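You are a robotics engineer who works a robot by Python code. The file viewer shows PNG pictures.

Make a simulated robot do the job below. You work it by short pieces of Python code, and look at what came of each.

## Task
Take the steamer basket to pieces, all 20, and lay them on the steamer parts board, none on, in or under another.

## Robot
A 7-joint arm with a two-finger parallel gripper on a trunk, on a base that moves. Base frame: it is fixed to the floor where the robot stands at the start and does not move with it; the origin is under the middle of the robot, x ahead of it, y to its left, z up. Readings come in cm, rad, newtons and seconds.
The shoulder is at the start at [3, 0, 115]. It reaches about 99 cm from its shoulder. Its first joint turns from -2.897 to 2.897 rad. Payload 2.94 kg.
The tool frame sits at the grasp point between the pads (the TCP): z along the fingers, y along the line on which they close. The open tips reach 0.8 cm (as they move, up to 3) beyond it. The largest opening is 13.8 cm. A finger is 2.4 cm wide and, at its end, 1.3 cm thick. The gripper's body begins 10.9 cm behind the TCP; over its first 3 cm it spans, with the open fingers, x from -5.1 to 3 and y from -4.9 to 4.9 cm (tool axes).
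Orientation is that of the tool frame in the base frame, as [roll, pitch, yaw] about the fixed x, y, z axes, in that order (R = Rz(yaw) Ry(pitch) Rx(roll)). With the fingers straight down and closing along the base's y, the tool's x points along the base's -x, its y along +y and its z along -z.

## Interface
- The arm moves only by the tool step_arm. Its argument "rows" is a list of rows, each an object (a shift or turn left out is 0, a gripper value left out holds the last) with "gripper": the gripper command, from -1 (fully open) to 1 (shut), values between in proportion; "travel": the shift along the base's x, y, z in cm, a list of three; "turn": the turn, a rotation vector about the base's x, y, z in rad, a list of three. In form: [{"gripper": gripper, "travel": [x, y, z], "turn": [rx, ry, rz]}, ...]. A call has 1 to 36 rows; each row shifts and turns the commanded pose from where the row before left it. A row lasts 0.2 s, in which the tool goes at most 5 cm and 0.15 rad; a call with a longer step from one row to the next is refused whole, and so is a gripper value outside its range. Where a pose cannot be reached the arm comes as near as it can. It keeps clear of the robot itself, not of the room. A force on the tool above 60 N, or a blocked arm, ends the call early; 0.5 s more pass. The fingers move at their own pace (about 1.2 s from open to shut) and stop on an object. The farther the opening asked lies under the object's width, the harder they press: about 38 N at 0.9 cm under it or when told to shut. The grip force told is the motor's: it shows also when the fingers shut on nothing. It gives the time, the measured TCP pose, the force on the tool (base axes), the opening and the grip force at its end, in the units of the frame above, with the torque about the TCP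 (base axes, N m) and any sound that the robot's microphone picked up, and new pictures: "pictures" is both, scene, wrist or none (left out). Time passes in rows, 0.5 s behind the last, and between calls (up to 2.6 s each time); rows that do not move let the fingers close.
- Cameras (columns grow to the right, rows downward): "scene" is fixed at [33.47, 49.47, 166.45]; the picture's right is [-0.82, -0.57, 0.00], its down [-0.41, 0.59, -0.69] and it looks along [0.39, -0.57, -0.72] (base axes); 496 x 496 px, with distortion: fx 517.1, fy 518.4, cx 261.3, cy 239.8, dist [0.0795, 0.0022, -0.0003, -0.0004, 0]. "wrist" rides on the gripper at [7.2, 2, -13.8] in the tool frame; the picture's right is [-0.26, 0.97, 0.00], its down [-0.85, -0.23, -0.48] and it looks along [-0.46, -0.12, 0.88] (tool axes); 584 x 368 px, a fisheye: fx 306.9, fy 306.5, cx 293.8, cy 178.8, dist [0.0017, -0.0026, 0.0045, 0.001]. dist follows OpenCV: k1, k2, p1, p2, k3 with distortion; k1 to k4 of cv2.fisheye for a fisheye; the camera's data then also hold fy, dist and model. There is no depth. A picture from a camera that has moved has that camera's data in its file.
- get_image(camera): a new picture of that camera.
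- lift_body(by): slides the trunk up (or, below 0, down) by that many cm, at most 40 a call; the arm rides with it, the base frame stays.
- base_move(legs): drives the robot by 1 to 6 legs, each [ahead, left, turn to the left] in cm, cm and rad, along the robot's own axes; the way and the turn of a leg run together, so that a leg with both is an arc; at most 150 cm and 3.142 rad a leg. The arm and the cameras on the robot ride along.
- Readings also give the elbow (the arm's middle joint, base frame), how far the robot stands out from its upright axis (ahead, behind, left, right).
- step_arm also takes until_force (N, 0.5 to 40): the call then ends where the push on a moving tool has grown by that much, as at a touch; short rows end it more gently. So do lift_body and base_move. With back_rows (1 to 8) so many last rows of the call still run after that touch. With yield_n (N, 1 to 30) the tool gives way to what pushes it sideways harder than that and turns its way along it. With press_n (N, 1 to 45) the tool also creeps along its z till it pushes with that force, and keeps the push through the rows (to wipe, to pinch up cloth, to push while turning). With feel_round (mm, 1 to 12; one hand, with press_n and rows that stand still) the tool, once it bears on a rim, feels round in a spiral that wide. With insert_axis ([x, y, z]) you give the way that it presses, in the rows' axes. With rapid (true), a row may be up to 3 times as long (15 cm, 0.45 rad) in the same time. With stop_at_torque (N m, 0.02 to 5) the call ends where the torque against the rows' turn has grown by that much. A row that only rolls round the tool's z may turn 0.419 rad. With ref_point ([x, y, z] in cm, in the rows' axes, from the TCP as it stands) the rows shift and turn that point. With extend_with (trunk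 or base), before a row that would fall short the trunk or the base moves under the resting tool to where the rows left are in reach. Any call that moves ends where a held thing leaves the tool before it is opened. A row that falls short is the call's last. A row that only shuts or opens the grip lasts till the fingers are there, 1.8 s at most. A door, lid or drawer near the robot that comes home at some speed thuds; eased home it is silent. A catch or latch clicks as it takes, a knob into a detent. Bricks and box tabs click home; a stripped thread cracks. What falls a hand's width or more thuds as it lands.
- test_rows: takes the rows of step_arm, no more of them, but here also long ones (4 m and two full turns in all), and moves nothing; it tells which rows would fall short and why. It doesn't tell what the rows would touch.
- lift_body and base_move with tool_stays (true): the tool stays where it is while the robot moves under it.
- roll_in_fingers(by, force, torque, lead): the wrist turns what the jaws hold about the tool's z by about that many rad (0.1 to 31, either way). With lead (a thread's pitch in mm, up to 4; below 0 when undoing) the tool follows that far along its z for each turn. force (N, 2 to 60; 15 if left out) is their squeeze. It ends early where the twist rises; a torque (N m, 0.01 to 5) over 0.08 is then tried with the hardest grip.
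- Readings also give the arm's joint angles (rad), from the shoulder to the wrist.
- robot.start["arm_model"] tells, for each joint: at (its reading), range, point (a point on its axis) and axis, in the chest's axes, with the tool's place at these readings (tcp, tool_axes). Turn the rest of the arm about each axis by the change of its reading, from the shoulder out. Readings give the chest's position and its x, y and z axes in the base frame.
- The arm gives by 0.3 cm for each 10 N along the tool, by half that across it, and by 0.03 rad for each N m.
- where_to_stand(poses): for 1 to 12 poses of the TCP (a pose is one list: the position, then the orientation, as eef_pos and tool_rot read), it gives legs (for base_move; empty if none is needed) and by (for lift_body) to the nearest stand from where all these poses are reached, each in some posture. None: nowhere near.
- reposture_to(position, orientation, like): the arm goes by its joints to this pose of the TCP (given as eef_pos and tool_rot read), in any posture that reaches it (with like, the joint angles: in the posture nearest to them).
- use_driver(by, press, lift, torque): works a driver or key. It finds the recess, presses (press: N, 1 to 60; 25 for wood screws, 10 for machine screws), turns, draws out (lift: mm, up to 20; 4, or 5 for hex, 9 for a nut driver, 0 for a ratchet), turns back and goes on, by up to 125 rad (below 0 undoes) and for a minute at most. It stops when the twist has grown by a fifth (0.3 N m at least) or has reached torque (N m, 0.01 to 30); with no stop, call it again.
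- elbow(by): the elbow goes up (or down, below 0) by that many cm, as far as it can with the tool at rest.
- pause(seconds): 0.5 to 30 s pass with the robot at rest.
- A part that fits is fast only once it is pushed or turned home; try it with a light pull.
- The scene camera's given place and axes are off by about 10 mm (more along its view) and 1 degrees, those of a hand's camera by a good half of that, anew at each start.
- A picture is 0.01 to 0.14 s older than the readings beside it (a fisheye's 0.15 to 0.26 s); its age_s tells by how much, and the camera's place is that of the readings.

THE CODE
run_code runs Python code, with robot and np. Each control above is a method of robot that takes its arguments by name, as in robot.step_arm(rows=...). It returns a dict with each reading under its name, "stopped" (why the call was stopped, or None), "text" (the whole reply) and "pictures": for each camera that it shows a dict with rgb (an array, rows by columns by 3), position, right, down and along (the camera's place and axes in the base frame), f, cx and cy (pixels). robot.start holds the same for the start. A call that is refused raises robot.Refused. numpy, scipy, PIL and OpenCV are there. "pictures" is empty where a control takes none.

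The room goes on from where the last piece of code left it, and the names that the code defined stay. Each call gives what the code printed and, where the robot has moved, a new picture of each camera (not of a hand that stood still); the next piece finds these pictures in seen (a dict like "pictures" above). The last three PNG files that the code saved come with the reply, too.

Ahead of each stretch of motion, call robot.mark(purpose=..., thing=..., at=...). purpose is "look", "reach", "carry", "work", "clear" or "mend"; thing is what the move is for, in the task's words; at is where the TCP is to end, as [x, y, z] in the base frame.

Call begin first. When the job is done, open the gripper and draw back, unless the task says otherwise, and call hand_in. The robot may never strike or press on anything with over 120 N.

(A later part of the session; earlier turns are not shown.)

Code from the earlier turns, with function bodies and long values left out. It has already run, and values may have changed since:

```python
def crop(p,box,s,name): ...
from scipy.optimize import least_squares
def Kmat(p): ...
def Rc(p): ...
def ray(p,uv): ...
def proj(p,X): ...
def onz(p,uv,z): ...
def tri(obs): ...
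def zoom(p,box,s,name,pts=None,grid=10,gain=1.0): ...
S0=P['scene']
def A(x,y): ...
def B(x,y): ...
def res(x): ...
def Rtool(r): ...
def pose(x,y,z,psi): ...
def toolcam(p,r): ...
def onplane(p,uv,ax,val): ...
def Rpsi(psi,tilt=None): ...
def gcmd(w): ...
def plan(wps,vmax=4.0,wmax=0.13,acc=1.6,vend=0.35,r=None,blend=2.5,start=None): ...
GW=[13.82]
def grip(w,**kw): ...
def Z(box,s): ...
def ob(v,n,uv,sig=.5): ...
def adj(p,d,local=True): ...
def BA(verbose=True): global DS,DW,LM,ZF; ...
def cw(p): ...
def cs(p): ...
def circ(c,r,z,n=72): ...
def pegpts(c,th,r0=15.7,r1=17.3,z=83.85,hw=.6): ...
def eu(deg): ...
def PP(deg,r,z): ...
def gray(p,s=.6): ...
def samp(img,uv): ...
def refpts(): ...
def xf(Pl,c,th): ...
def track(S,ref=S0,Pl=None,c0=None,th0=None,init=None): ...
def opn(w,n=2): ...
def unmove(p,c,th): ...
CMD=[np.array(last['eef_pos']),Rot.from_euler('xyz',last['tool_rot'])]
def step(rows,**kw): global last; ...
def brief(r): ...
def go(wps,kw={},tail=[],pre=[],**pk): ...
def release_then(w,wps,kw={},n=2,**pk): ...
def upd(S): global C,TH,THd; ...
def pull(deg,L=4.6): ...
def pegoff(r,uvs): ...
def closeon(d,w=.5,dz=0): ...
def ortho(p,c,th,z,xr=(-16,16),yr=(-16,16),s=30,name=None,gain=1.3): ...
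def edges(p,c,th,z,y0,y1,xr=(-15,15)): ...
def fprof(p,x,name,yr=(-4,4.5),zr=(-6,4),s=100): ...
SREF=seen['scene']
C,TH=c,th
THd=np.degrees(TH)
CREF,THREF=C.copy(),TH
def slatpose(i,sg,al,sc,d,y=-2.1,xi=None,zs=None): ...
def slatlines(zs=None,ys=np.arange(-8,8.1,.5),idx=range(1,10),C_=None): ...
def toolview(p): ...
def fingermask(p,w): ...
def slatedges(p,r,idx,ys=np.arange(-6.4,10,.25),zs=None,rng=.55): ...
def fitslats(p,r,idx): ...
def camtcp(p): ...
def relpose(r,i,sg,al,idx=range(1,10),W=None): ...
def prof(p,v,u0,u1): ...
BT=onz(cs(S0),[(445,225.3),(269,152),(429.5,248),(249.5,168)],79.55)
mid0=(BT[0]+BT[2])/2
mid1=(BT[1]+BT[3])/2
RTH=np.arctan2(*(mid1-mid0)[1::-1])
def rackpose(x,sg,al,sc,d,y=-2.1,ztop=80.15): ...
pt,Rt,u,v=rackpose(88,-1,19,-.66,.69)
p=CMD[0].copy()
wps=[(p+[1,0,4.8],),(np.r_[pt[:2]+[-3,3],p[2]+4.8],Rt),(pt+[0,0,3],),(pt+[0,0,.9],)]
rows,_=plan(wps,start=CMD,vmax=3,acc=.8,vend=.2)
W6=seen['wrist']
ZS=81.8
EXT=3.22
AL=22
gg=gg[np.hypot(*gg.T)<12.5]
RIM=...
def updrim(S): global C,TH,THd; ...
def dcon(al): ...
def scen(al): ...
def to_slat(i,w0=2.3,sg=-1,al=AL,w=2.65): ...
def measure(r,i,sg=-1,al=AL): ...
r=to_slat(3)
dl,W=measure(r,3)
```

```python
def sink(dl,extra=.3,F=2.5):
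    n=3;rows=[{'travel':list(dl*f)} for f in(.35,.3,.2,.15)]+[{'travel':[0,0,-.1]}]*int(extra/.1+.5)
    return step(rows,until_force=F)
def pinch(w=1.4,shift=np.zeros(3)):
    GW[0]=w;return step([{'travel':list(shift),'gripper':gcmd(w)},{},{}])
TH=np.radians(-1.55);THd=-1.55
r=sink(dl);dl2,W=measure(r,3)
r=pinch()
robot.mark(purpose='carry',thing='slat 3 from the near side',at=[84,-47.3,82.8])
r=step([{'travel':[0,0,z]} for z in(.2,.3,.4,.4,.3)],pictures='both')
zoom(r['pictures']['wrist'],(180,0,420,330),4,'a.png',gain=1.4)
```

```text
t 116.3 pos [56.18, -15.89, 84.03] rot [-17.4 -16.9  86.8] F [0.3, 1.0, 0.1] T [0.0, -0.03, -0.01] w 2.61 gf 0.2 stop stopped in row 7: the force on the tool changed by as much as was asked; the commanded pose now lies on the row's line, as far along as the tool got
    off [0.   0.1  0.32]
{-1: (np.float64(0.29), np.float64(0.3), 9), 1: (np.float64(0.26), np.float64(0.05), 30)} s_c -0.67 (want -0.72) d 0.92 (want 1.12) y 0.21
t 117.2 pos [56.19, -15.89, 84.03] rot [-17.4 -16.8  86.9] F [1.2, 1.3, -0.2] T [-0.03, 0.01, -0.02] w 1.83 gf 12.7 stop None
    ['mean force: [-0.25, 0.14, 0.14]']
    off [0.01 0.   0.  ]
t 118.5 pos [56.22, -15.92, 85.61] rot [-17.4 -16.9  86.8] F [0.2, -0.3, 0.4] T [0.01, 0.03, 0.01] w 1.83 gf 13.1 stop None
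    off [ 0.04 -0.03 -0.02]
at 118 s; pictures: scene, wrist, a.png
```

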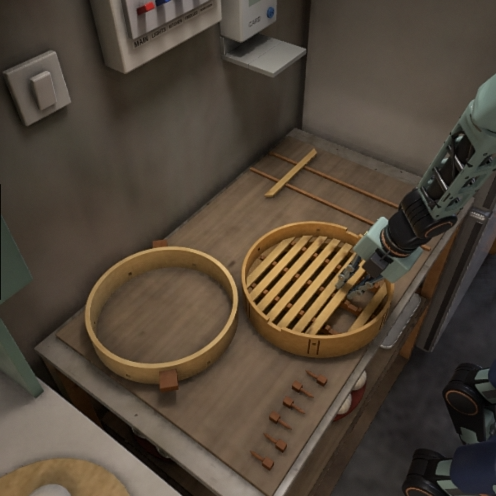

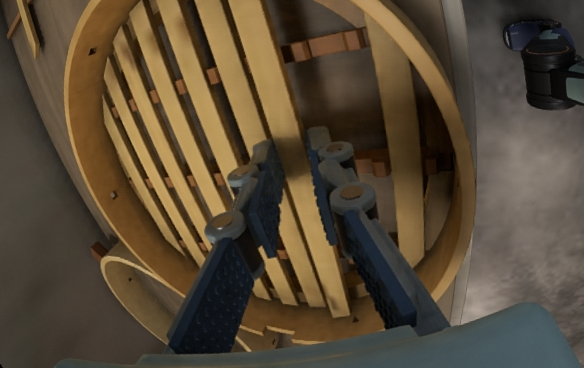

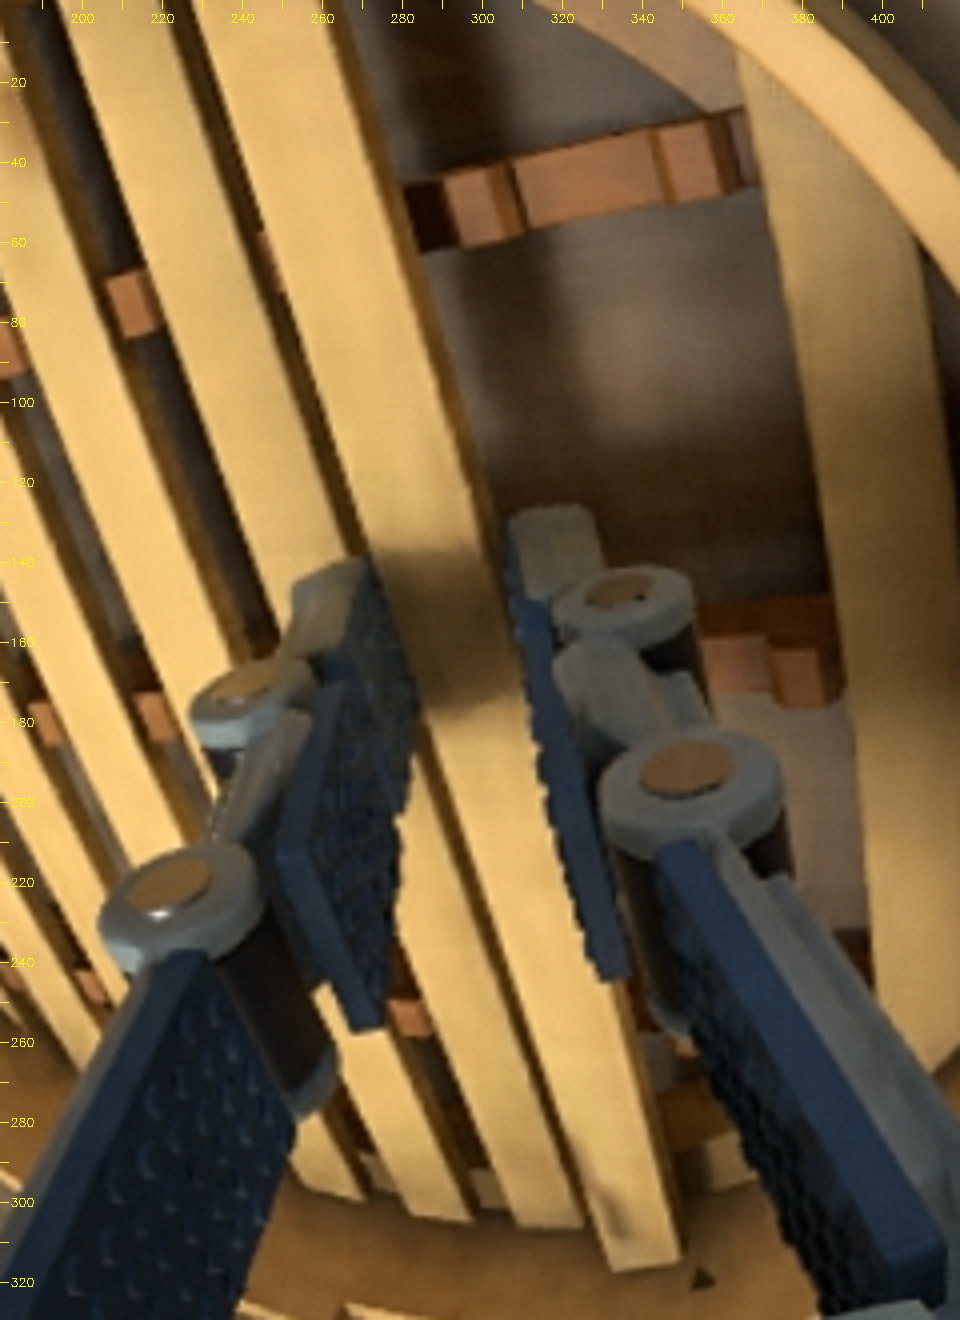

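```python
def carry(i,x,dy=0,al=AL,sg=-1,d=1.0,side=None):
    pt,Rt,u,v=rackpose(x,sg,al,scen(al),d,y=-2.1+dy,ztop=80.55)
    p=CMD[0].copy();zc=90.3
    side=np.clip(-(i-5)*.5,-1,1) if side is None else side
    robot.mark(purpose='carry',thing=f'slat {i} from the near side',at=list(pt))
    p1=np.r_[p[:2]+eu(0)[:2]*side,zc]
    return go([(p1,),(np.r_[pt[:2],zc-.5],Rt),(pt+[0,0,2.5],),(pt,)],vmax=3.2,acc=1.0,vend=.12,blend=2,kw=dict(pictures='both'))
r=carry(3,84.7);Wp=r['pictures']['wrist']
zoom(Wp,(150,0,450,340),3,'b.png',gain=1.8)
```

```text
t 122.6 pos [83.64, -47.09, 82.85] rot [-17.3 -17.2  88. ] F [0.1, 0.1, 0.0] T [-0.01, 0.01, 0.02] w 1.83 gf 12.9 stop None
    off [ 0.04  0.14 -0.03]
at 123 s; pictures: scene, wrist, b.png
```

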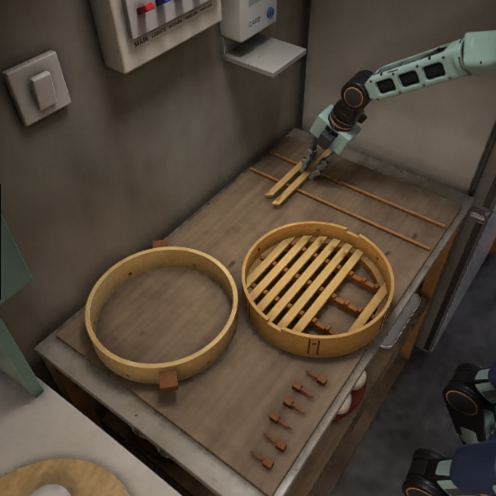

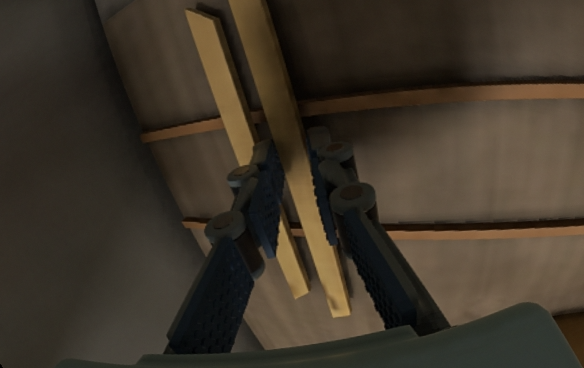

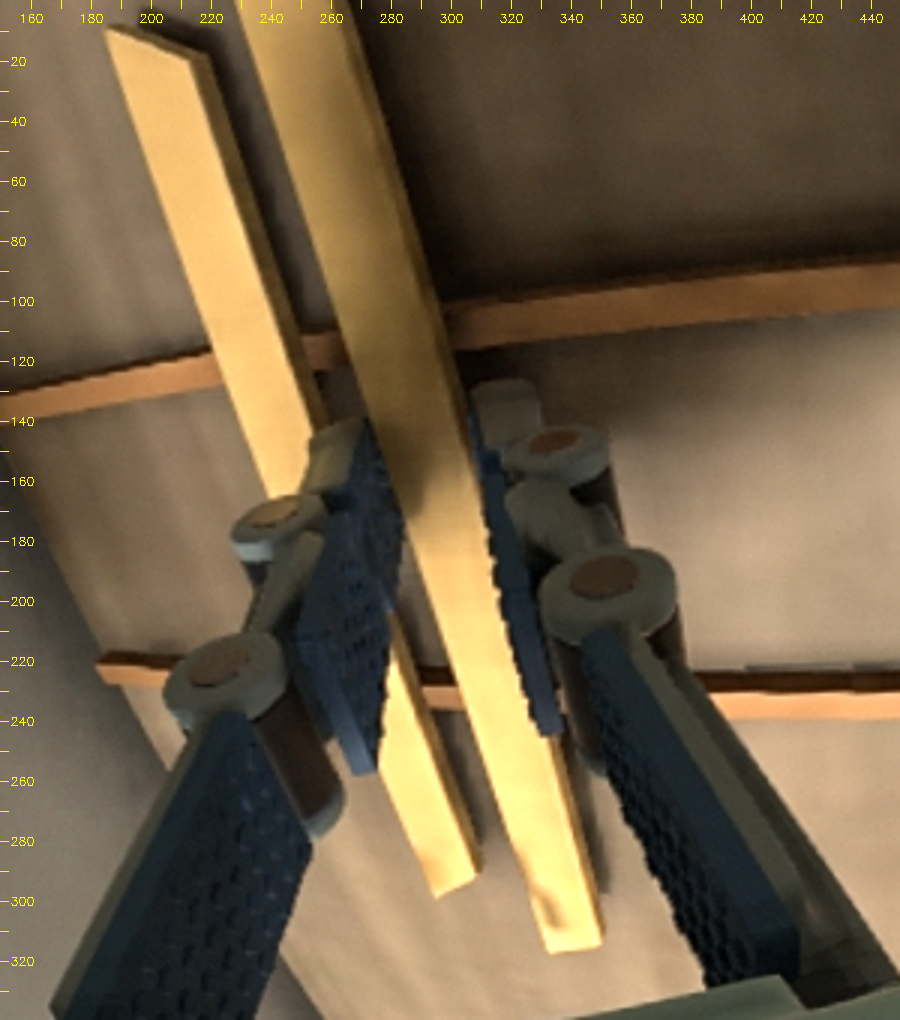

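```python
Wp=seen['wrist'];Sp=seen['scene']
zoom(Sp,(255,180,295,215),24,'a.png',gain=1.4,grid=5)
zoom(Wp,(280,270,360,330),14,'b.png',gain=1.6)
```

```text
at 123 s; pictures: a.png, b.png
```

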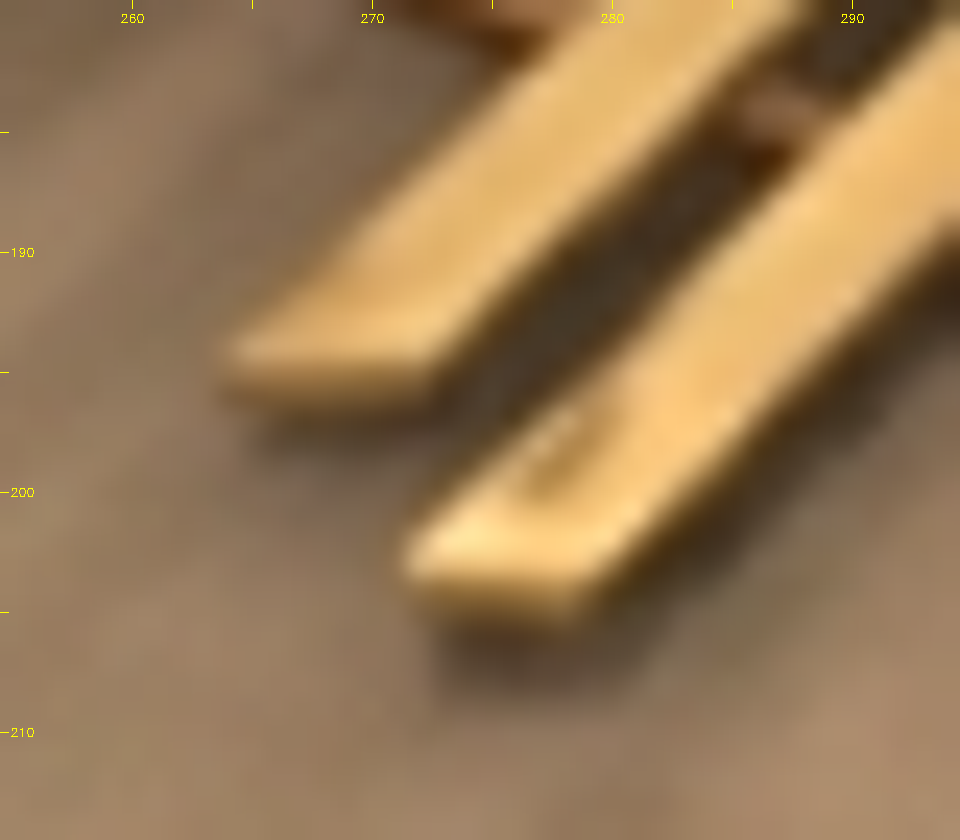

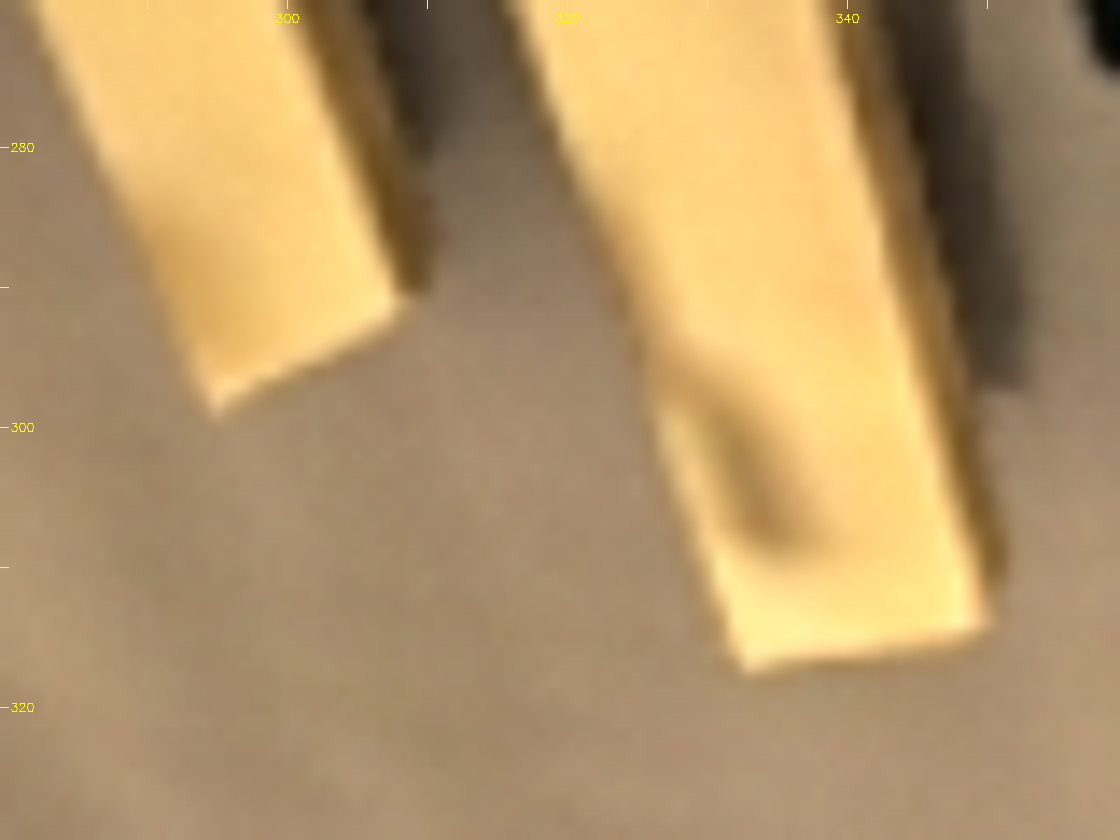

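```python
a=Z((255,180),24);b=Z((280,270),14)
for s,w in[((212,365),(215,420)),((432,365),(410,310)),((395,572),(748,676)),((590,587),(993,630))]:
    print(tri([(cs(Sp),a(*s)),(cw(Wp),b(*w))]))
print(tri([(cs(Sp),(249.3,167.7)),(cw(Wp),(182.5,224))]))
```

```text
(array([ 89.14, -33.18,  80.35]), [0.4, 1.1])
(array([ 87.34, -34.6 ,  80.28]), [0.1, 0.3])
(array([ 85.74, -31.42,  80.56]), [0.1, 0.1])
(array([ 83.95, -32.34,  80.59]), [0.1, 0.4])
(array([ 98.97, -40.9 ,  79.56]), [0.4, 1.1])
at 123 s; pictures: none, as the robot has not moved
```

```python
def carry(i,x,dy=0.4,al=AL,sg=-1,d=1.0,side=None,ztop=80.45):
    pt,Rt,u,v=rackpose(x,sg,al,scen(al),d,y=-2.1+dy,ztop=ztop)
    p=CMD[0].copy();zc=90.3
    side=np.clip(-(i-5)*.5,-1,1) if side is None else side
    robot.mark(purpose='carry',thing=f'slat {i} from the near side',at=list(pt))
    p1=np.r_[p[:2]+eu(0)[:2]*side,zc]
    pre=[{'travel':[0,0,z]} for z in(.25,.45,.7)];st=[CMD[0]+[0,0,1.4],CMD[1]]
    rows,g=plan([(p1,),(np.r_[pt[:2],zc-.5],Rt),(pt+[0,0,2.5],),(pt,)],start=st,vmax=3.2,acc=1.1,vend=.12,blend=1.6)
    return step(pre+rows,pictures='both')
def fetch(i,x):
    r=to_slat(i);dl,W=measure(r,i);print(dl)
    assert np.linalg.norm(dl[:2])<.5 and -1<dl[2]<-.3
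    r=sink(dl);r=pinch(shift=np.array([0,0,-.06]))
    assert 1.72<r['width']<1.98 and r['grip_force']>8
    r=carry(i,x)
    zoom(r['pictures']['wrist'],(150,0,450,340),3,'b.png',gain=1.8)
    return r
r=fetch(4,81.4)
```

```text
t 127.1 pos [59.29, -16.12, 84.59] rot [-17.4 -16.8  87.2] F [0.3, 0.2, -0.7] T [0.02, -0.02, 0.02] w 2.64 gf 0.0 stop None
    off [ 0.14  0.08 -0.02]
{-1: (np.float64(0.2), np.float64(0.41), 9), 1: (np.float64(0.14), np.float64(-0.0), 34)} s_c -1.01 (want -0.72) d 0.54 (want 1.12) y 0.12
[-0.05 -0.12 -0.65]
t 128.8 pos [59.27, -16.21, 83.95] rot [-17.5 -16.8  87.2] F [0.4, 0.5, 0.3] T [0.04, 0.01, 0.02] w 2.64 gf 0.0 stop stopped in row 6: the force on the tool changed by as much as was asked; the commanded pose now lies on the row's line, as far along as the tool got
    off [0.12 0.08 0.3 ]
t 129.8 pos [59.26, -16.21, 83.95] rot [-17.6 -16.8  87.2] F [0.5, 0.5, 2.7] T [0.0, -0.04, 0.0] w 1.84 gf 14.5 stop None
    ['mean force: [-0.46, -0.39, 2.42]']
    off [-0.01  0.    0.06]
t 134.7 pos [79.86, -46.89, 82.78] rot [-17.4 -17.5  87.9] F [0.6, 0.0, -0.3] T [0.03, 0.0, 0.0] w 1.84 gf 14.6 stop None
    off [-0.45 -0.12  0.  ]
at 135 s; pictures: scene, wrist, b.png
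```

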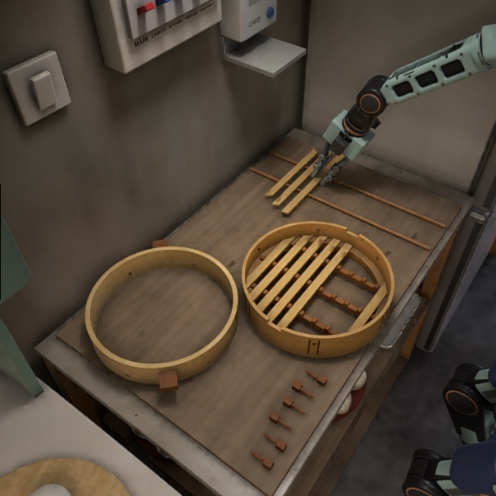

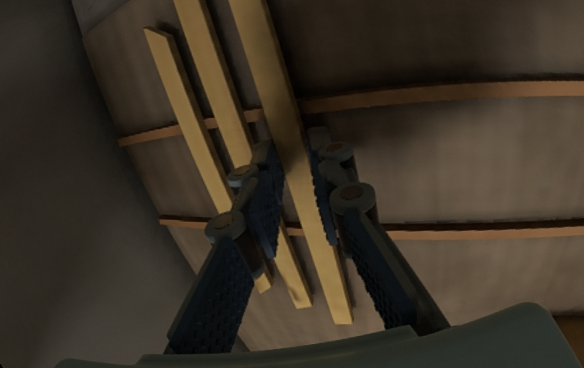

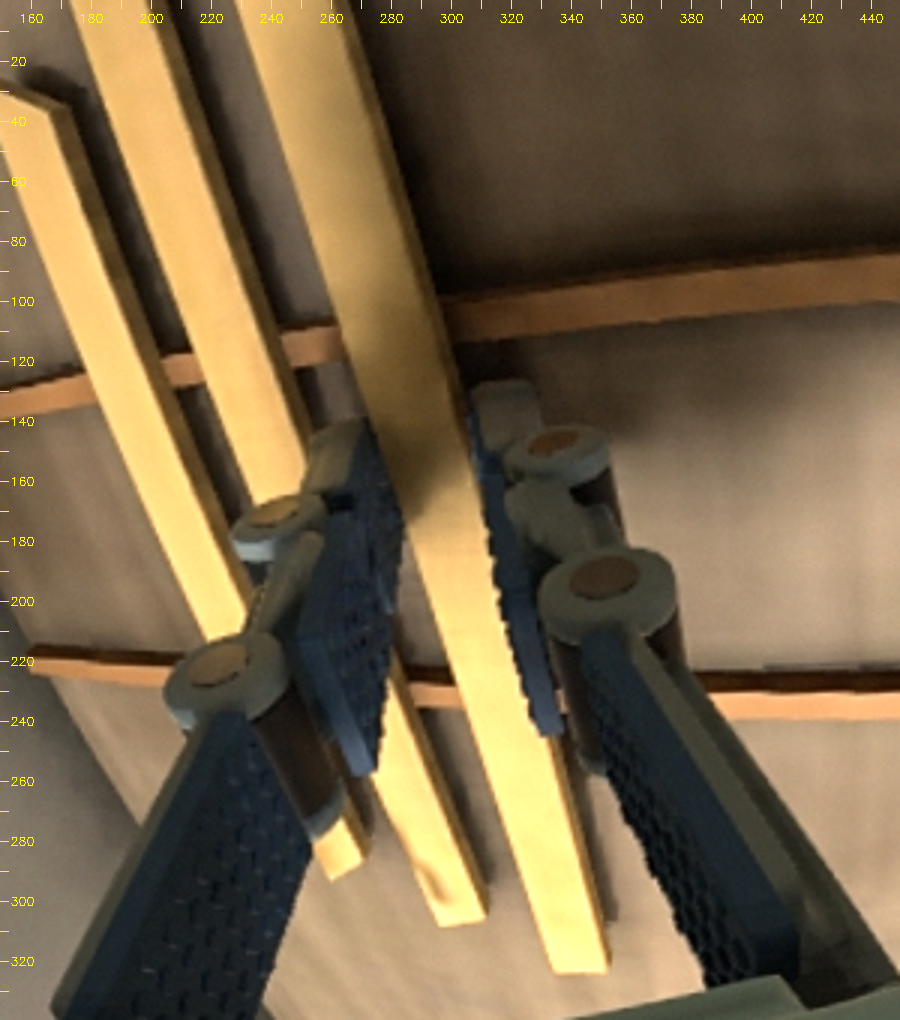

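```python
updrim(seen['scene']);TH=np.radians(-1.55);THd=-1.55
r=fetch(5,77.9)
```

```text
basket [ 63.22 -14.21] -1.79 1.8
t 138.5 pos [62.13, -16.45, 84.71] rot [-17.  -17.   87.5] F [0.7, -0.6, 0.9] T [-0.01, 0.02, -0.01] w 2.58 gf 0.1 stop None
    off [-0.02 -0.17  0.1 ]
{-1: (np.float64(0.15), np.float64(-0.29), 8), 1: (np.float64(0.11), np.float64(-0.15), 25)} s_c -0.92 (want -0.72) d 0.50 (want 1.12) y -0.12
[ 0.05  0.12 -0.65]
t 140.4 pos [62.18, -16.37, 83.91] rot [-17.1 -16.9  87.5] F [0.2, 0.5, 1.3] T [0.0, -0.03, 0.02] w 2.58 gf 0.0 stop stopped in row 7: the force on the tool changed by as much as was asked; the commanded pose now lies on the row's line, as far along as the tool got
    off [-0.02 -0.14  0.21]
t 141.4 pos [62.19, -16.37, 83.93] rot [-17.1 -17.1  87.5] F [0.0, 0.3, 0.5] T [-0.01, 0.0, -0.03] w 1.84 gf 12.7 stop None
    ['mean force: [0.31, -0.19, -0.11]']
    off [0.01 0.   0.08]
t 145.9 pos [76.95, -46.56, 82.9] rot [-17.9 -17.   87.2] F [0.8, -0.5, -0.8] T [0.0, 0.01, -0.05] w 1.84 gf 12.0 stop None
    off [0.14 0.15 0.12]
at 146 s; pictures: scene, wrist, b.png
```

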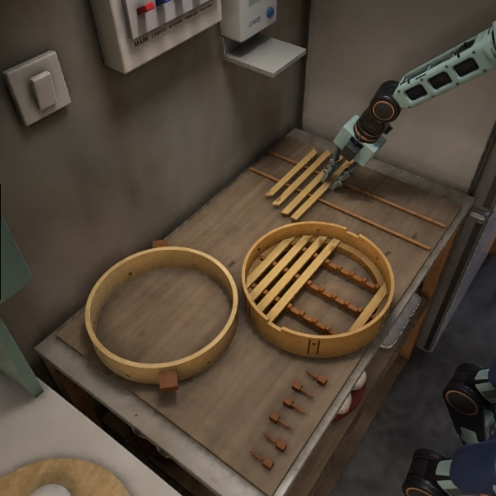

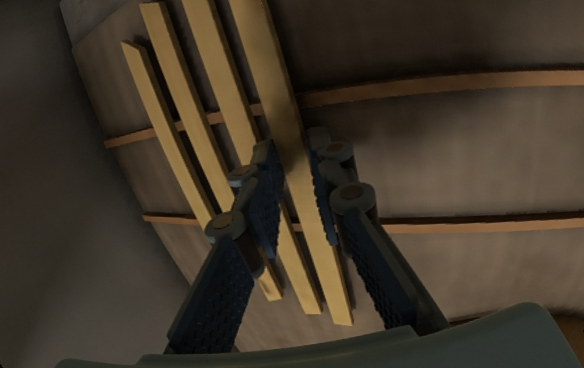

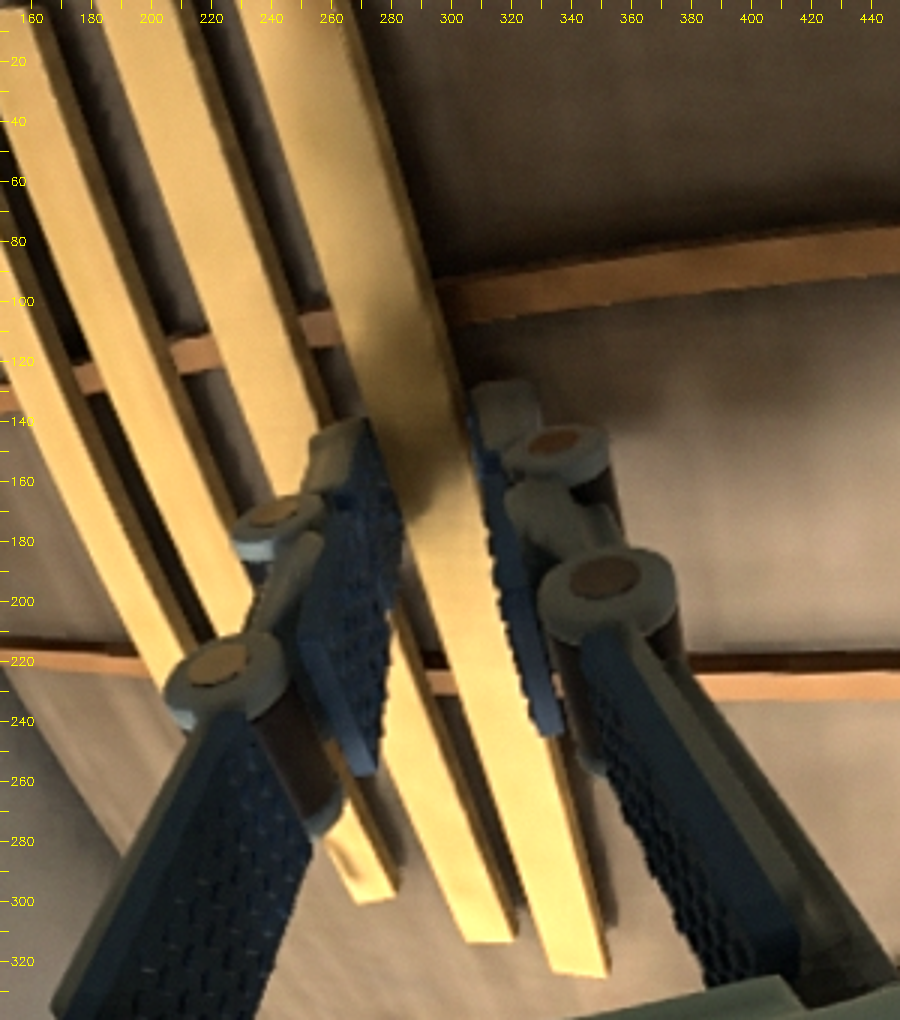

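```python
updrim(seen['scene']);TH=np.radians(-1.55);THd=-1.55
r=fetch(6,74.6)
```

```text
basket [ 63.22 -14.21] -1.77 1.9
t 149.6 pos [65.12, -16.1, 84.62] rot [-17.4 -17.2  87.2] F [0.3, 0.2, 1.0] T [-0.01, -0.03, -0.04] w 2.59 gf 0.1 stop None
    off [-0.03  0.26  0.01]
{-1: (np.float64(0.18), np.float64(-0.2), 9), 1: (np.float64(0.14), np.float64(-0.15), 24)} s_c -0.92 (want -0.72) d 0.60 (want 1.12) y 0.16
[ 0.01 -0.16 -0.56]
t 151.6 pos [65.12, -16.52, 84.0] rot [-17.5 -17.2  87.2] F [0.6, 0.8, 1.3] T [0.02, -0.02, -0.02] w 2.59 gf 0.0 stop stopped in row 7: the force on the tool changed by as much as was asked; the commanded pose now lies on the row's line, as far along as the tool got
    off [-0.02 -0.1   0.24]
t 152.6 pos [65.11, -16.49, 84.01] rot [-17.5 -17.3  87.1] F [0.7, -0.9, 3.5] T [0.02, -0.01, 0.0] w 1.84 gf 13.0 stop None
    ['mean force: [0.68, -0.61, 2.39]']
    off [-0.01  0.03  0.07]
t 156.9 pos [73.44, -46.44, 82.55] rot [-17.8 -17.1  87.9] F [-0.7, -0.2, -0.2] T [0.03, 0.0, 0.01] w 1.84 gf 13.2 stop None
    off [-0.07  0.21 -0.23]
at 157 s; pictures: scene, wrist, b.png
```

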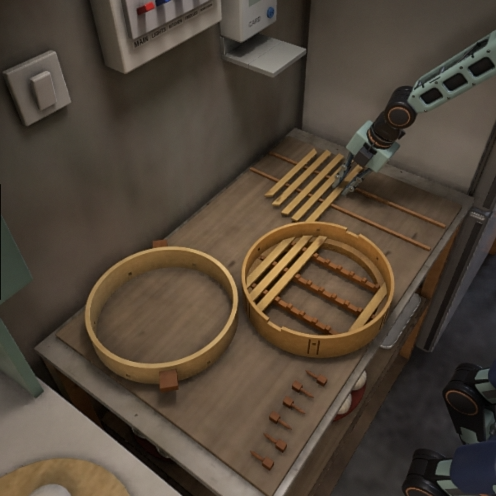

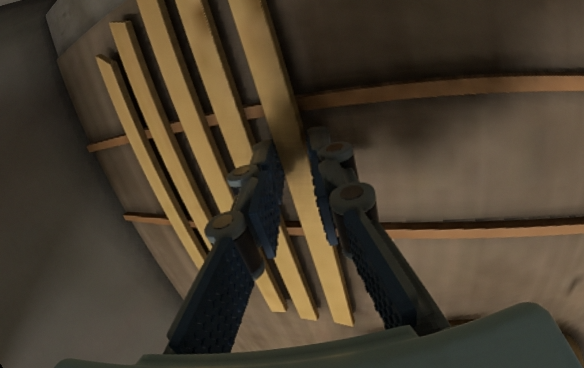

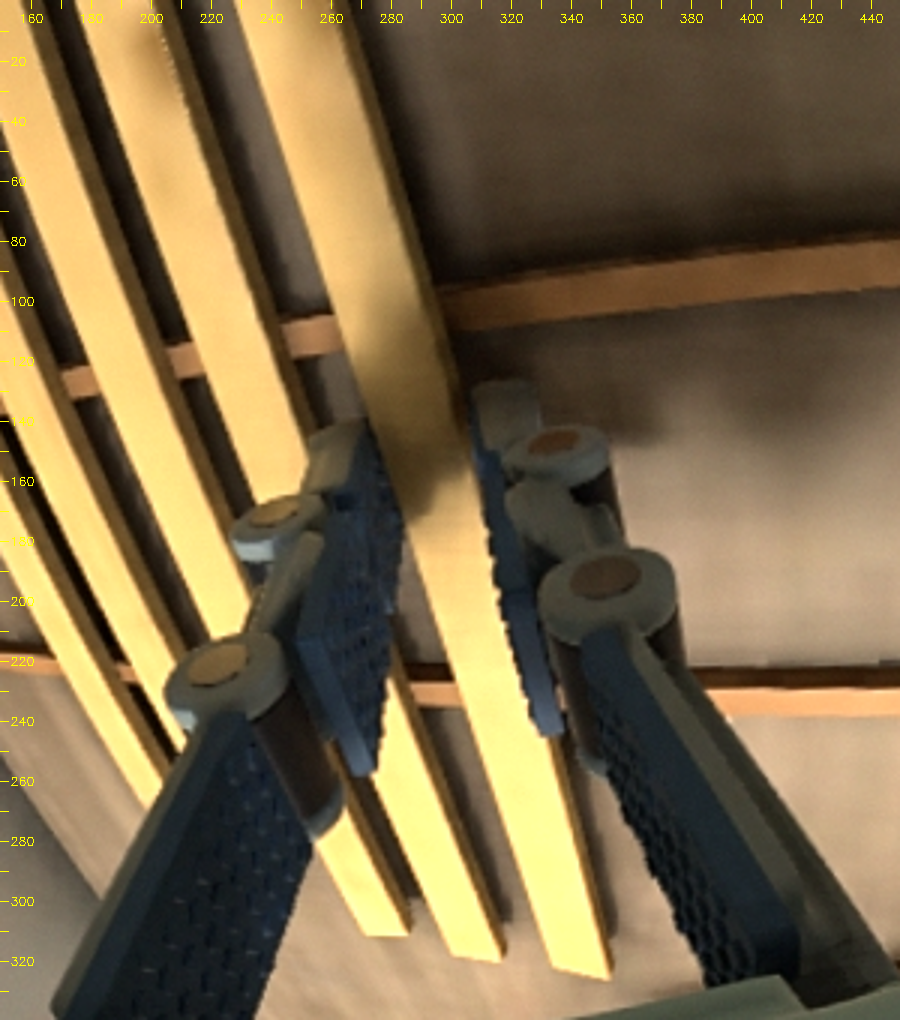

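```python
updrim(seen['scene']);TH=np.radians(-1.55);THd=-1.55
r=fetch(7,71.3)
```

```text
basket [ 63.22 -14.2 ] -1.73 1.9
t 160.9 pos [68.17, -16.54, 84.66] rot [-17.1 -16.5  87.1] F [-0.5, -0.3, -0.1] T [-0.01, 0.02, 0.03] w 2.62 gf 0.0 stop None
    off [ 0.02 -0.1   0.05]
{-1: (np.float64(0.24), np.float64(0.36), 9), 1: (np.float64(0.19), np.float64(-0.08), 30)} s_c -0.77 (want -0.72) d 0.52 (want 1.12) y -0.02
[ 0.18  0.01 -0.57]
t 162.7 pos [68.35, -16.44, 84.03] rot [-17.2 -16.6  87.1] F [-0.2, -0.4, -0.1] T [0.04, 0.01, -0.01] w 2.62 gf 0.1 stop stopped in row 6: the force on the tool changed by as much as was asked; the commanded pose now lies on the row's line, as far along as the tool got
    off [0.01 0.03 0.27]
t 163.6 pos [68.34, -16.45, 84.01] rot [-17.2 -16.6  87.1] F [0.2, -1.0, 0.9] T [-0.01, -0.03, 0.07] w 1.83 gf 15.0 stop None
    ['mean force: [0.32, -0.04, 1.71]']
    off [-0.01 -0.01  0.04]
t 168.0 pos [70.12, -46.38, 82.76] rot [-17.8 -17.3  88.2] F [0.0, -0.4, -0.9] T [0.03, 0.04, 0.03] w 1.83 gf 14.8 stop None
    off [-0.09  0.21 -0.02]
at 168 s; pictures: scene, wrist, b.png
```

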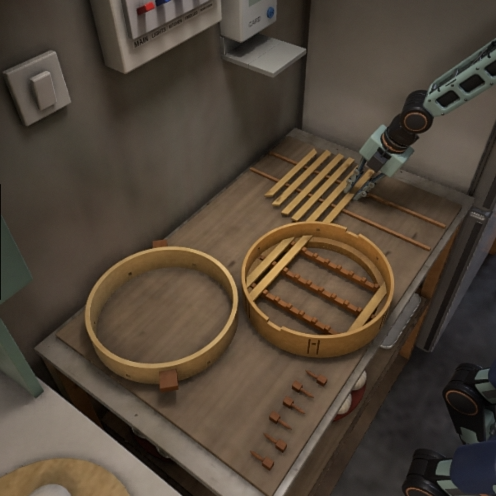

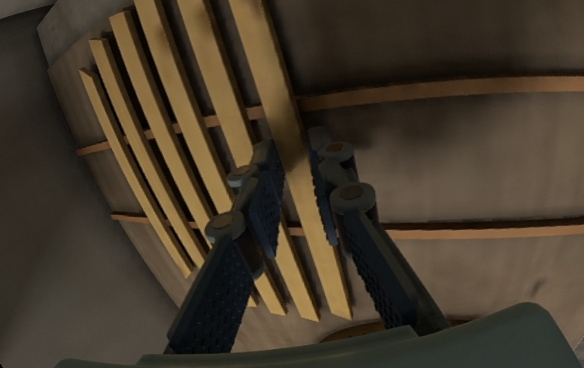

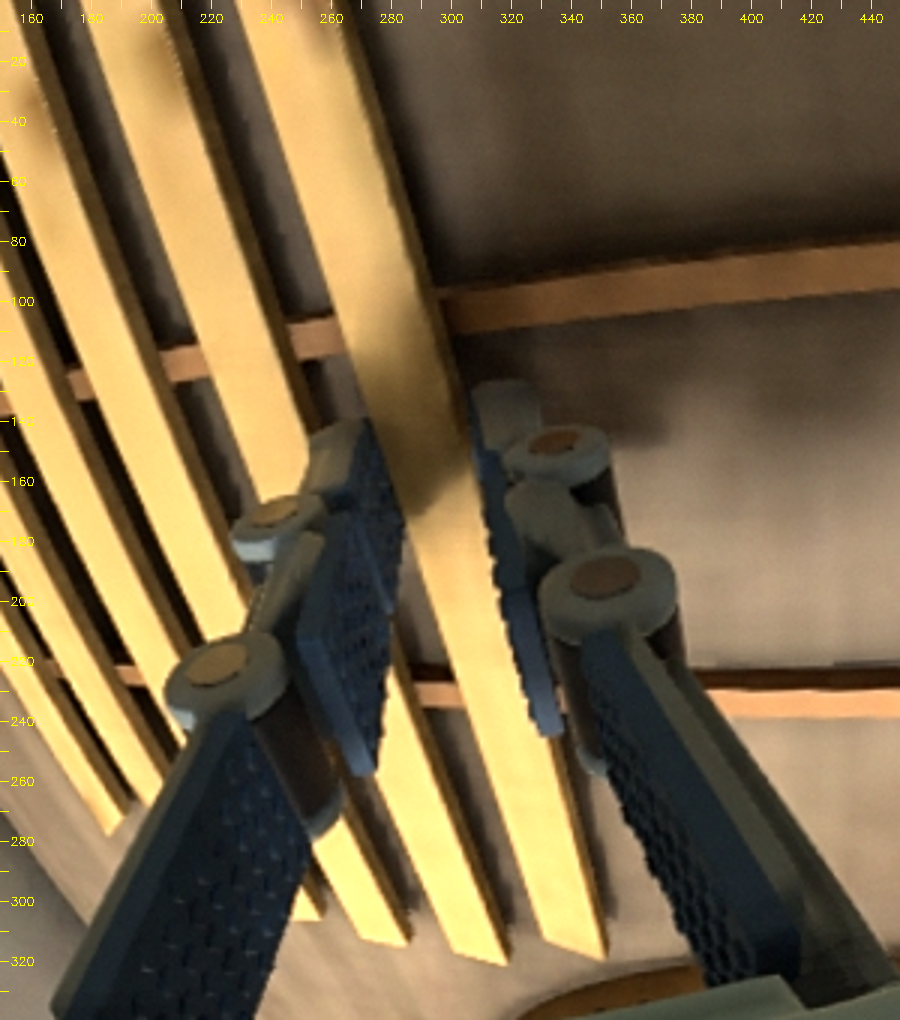

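```python
updrim(seen['scene']);TH=np.radians(-1.55);THd=-1.55
r=fetch(8,68.0)
zoom(r['pictures']['scene'],(235,215,405,365),7,'c.png',gain=1.4)
```

```text
basket [ 63.27 -14.21] -1.74 2.1
t 172.4 pos [71.34, -16.53, 84.8] rot [-17.3 -17.   87.4] F [-0.7, -0.6, -0.6] T [0.02, 0.01, -0.02] w 2.63 gf 0.0 stop None
    off [ 0.15 -0.01  0.19]
{-1: (np.float64(0.19), np.float64(1.02), 9), 1: (np.float64(0.1), np.float64(-0.05), 34)} s_c -1.03 (want -0.72) d 0.48 (want 1.12) y -0.00
[-0.04  0.   -0.71]
t 173.9 pos [71.33, -16.62, 84.09] rot [-17.4 -16.9  87.4] F [0.5, -0.7, 0.9] T [0.03, 0.01, -0.03] w 2.63 gf 0.0 stop stopped in row 5: the force on the tool changed by as much as was asked; the commanded pose now lies on the row's line, as far along as the tool got
    off [ 0.12 -0.1   0.41]
t 174.9 pos [71.3, -16.67, 84.11] rot [-17.3 -17.2  87.5] F [0.2, 0.5, 3.0] T [0.02, -0.06, 0.01] w 1.83 gf 14.7 stop None
    ['mean force: [0.72, 0.5, 2.31]']
    off [-0.03 -0.05  0.08]
t 179.1 pos [66.79, -46.42, 82.74] rot [-17.8 -17.1  87.5] F [0.9, 0.1, -0.5] T [0.0, 0.03, -0.03] w 1.83 gf 15.0 stop None
    off [-0.12  0.12 -0.04]
at 179 s; pictures: scene, wrist, b.png, c.png
```

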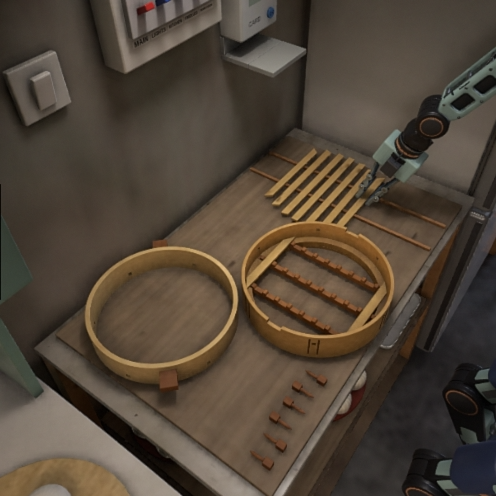

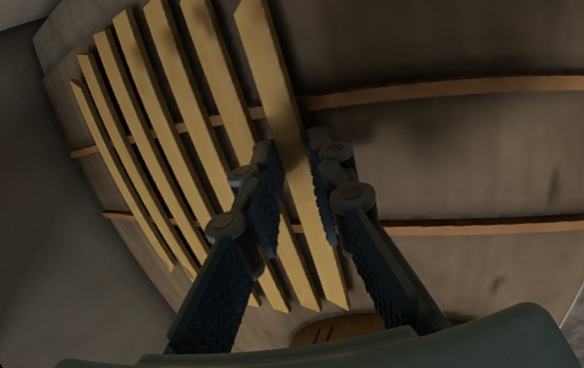

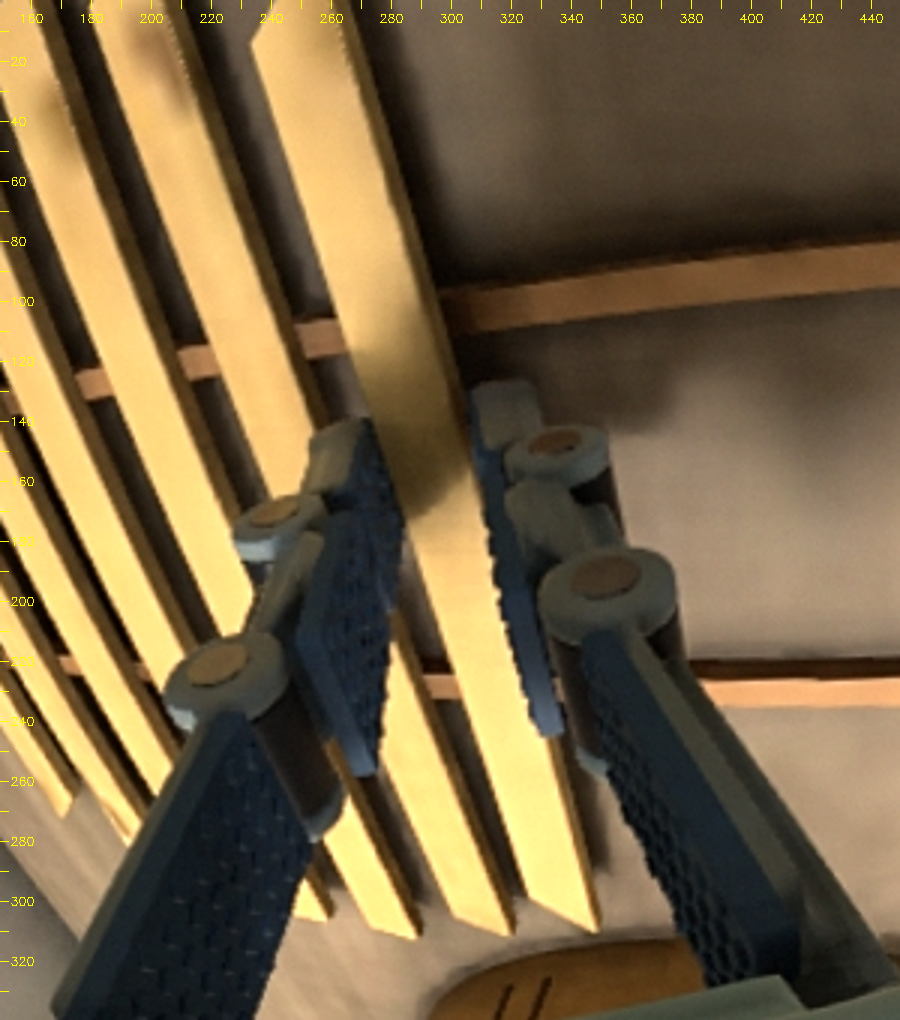

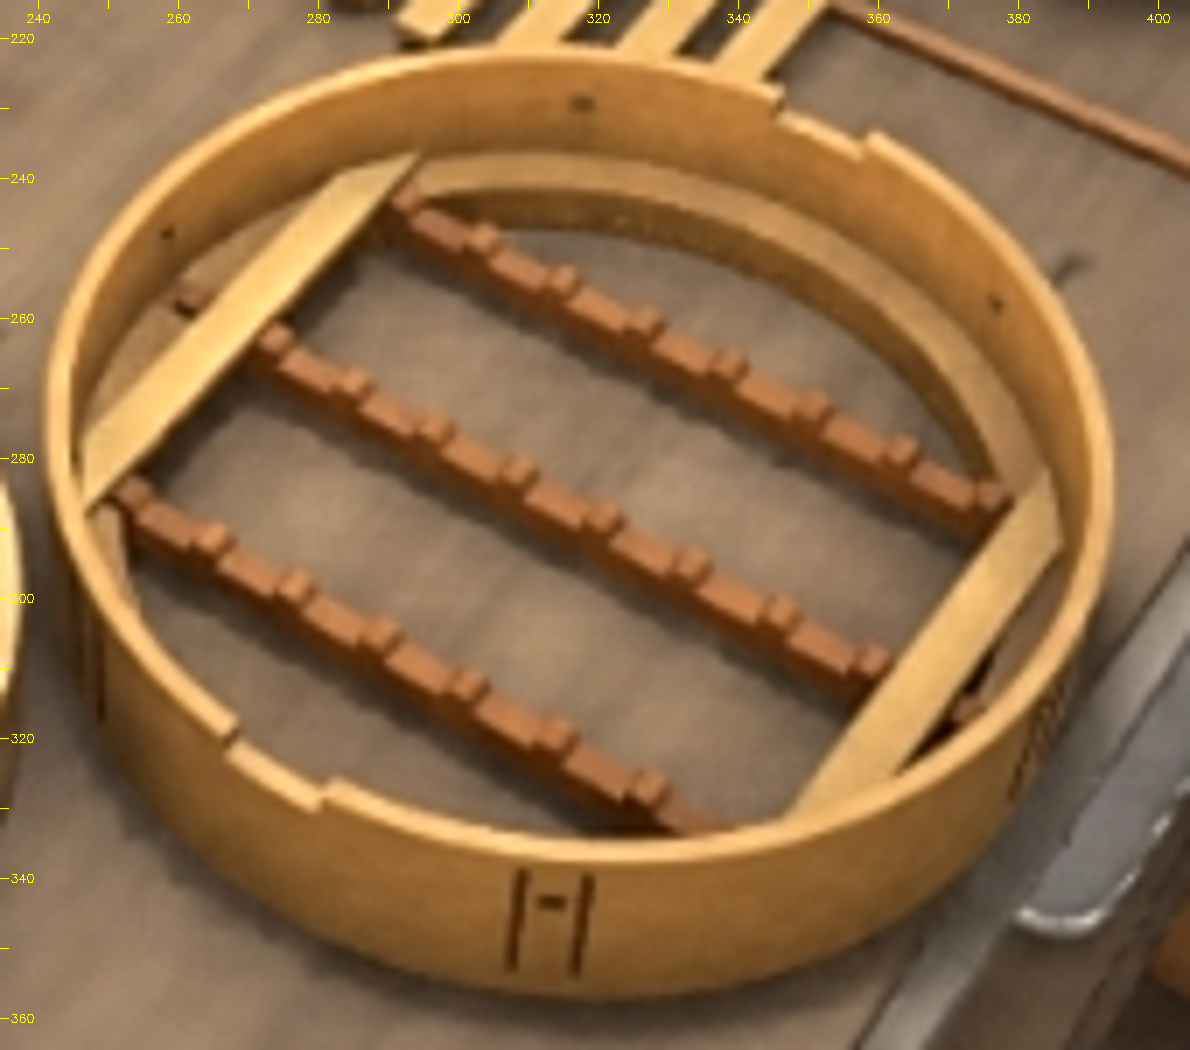

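```python
updrim(seen['scene']);TH=np.radians(-1.55);THd=-1.55
def to_edge_slat(i,sg,w0=2.3,w=2.4,al=AL,dx=0.12):
    pg,Rg,u,v=slatpose(i,sg,al,scen(al),1.12,y=-2.0,xi=3*(i-5)+dx)
    p=CMD[0].copy();zc=90.3
    robot.mark(purpose='reach',thing=f'slat {i} from the near side',at=list(pg))
    return release_then(w0,[(np.r_[p[:2],zc],None,w0),(pg-v*(zc-pg[2])/-v[2],Rg,w),(pg-v*1.0,None,w)],vend=.2,kw=dict(pictures='both'))
r=to_edge_slat(9,-1);dl,W=measure(r,9);print(dl)
zoom(cw(W),(190,40,400,250),6,'a.png',pts=np.r_[slatlines(idx=[9]),circ(C,14.85,81.2,240),circ(C,14.85,85.4,240)],gain=1.4)
```

```text
basket [ 63.27 -14.21] -1.75 2.2
t 182.8 pos [73.95, -16.45, 84.84] rot [-17.4 -16.8  87.3] F [0.7, -0.2, -0.3] T [0.0, 0.0, 0.02] w 2.34 gf 0.1 stop None
    off [ 0.01  0.05 -0.1 ]
{-1: (np.float64(0.13), np.float64(-1.7), 5)} s_c -0.88 (want -0.72) d 0.28 (want 1.12) y 0.09
[ 0.17 -0.1  -0.84]
at 183 s; pictures: scene, wrist, a.png
```

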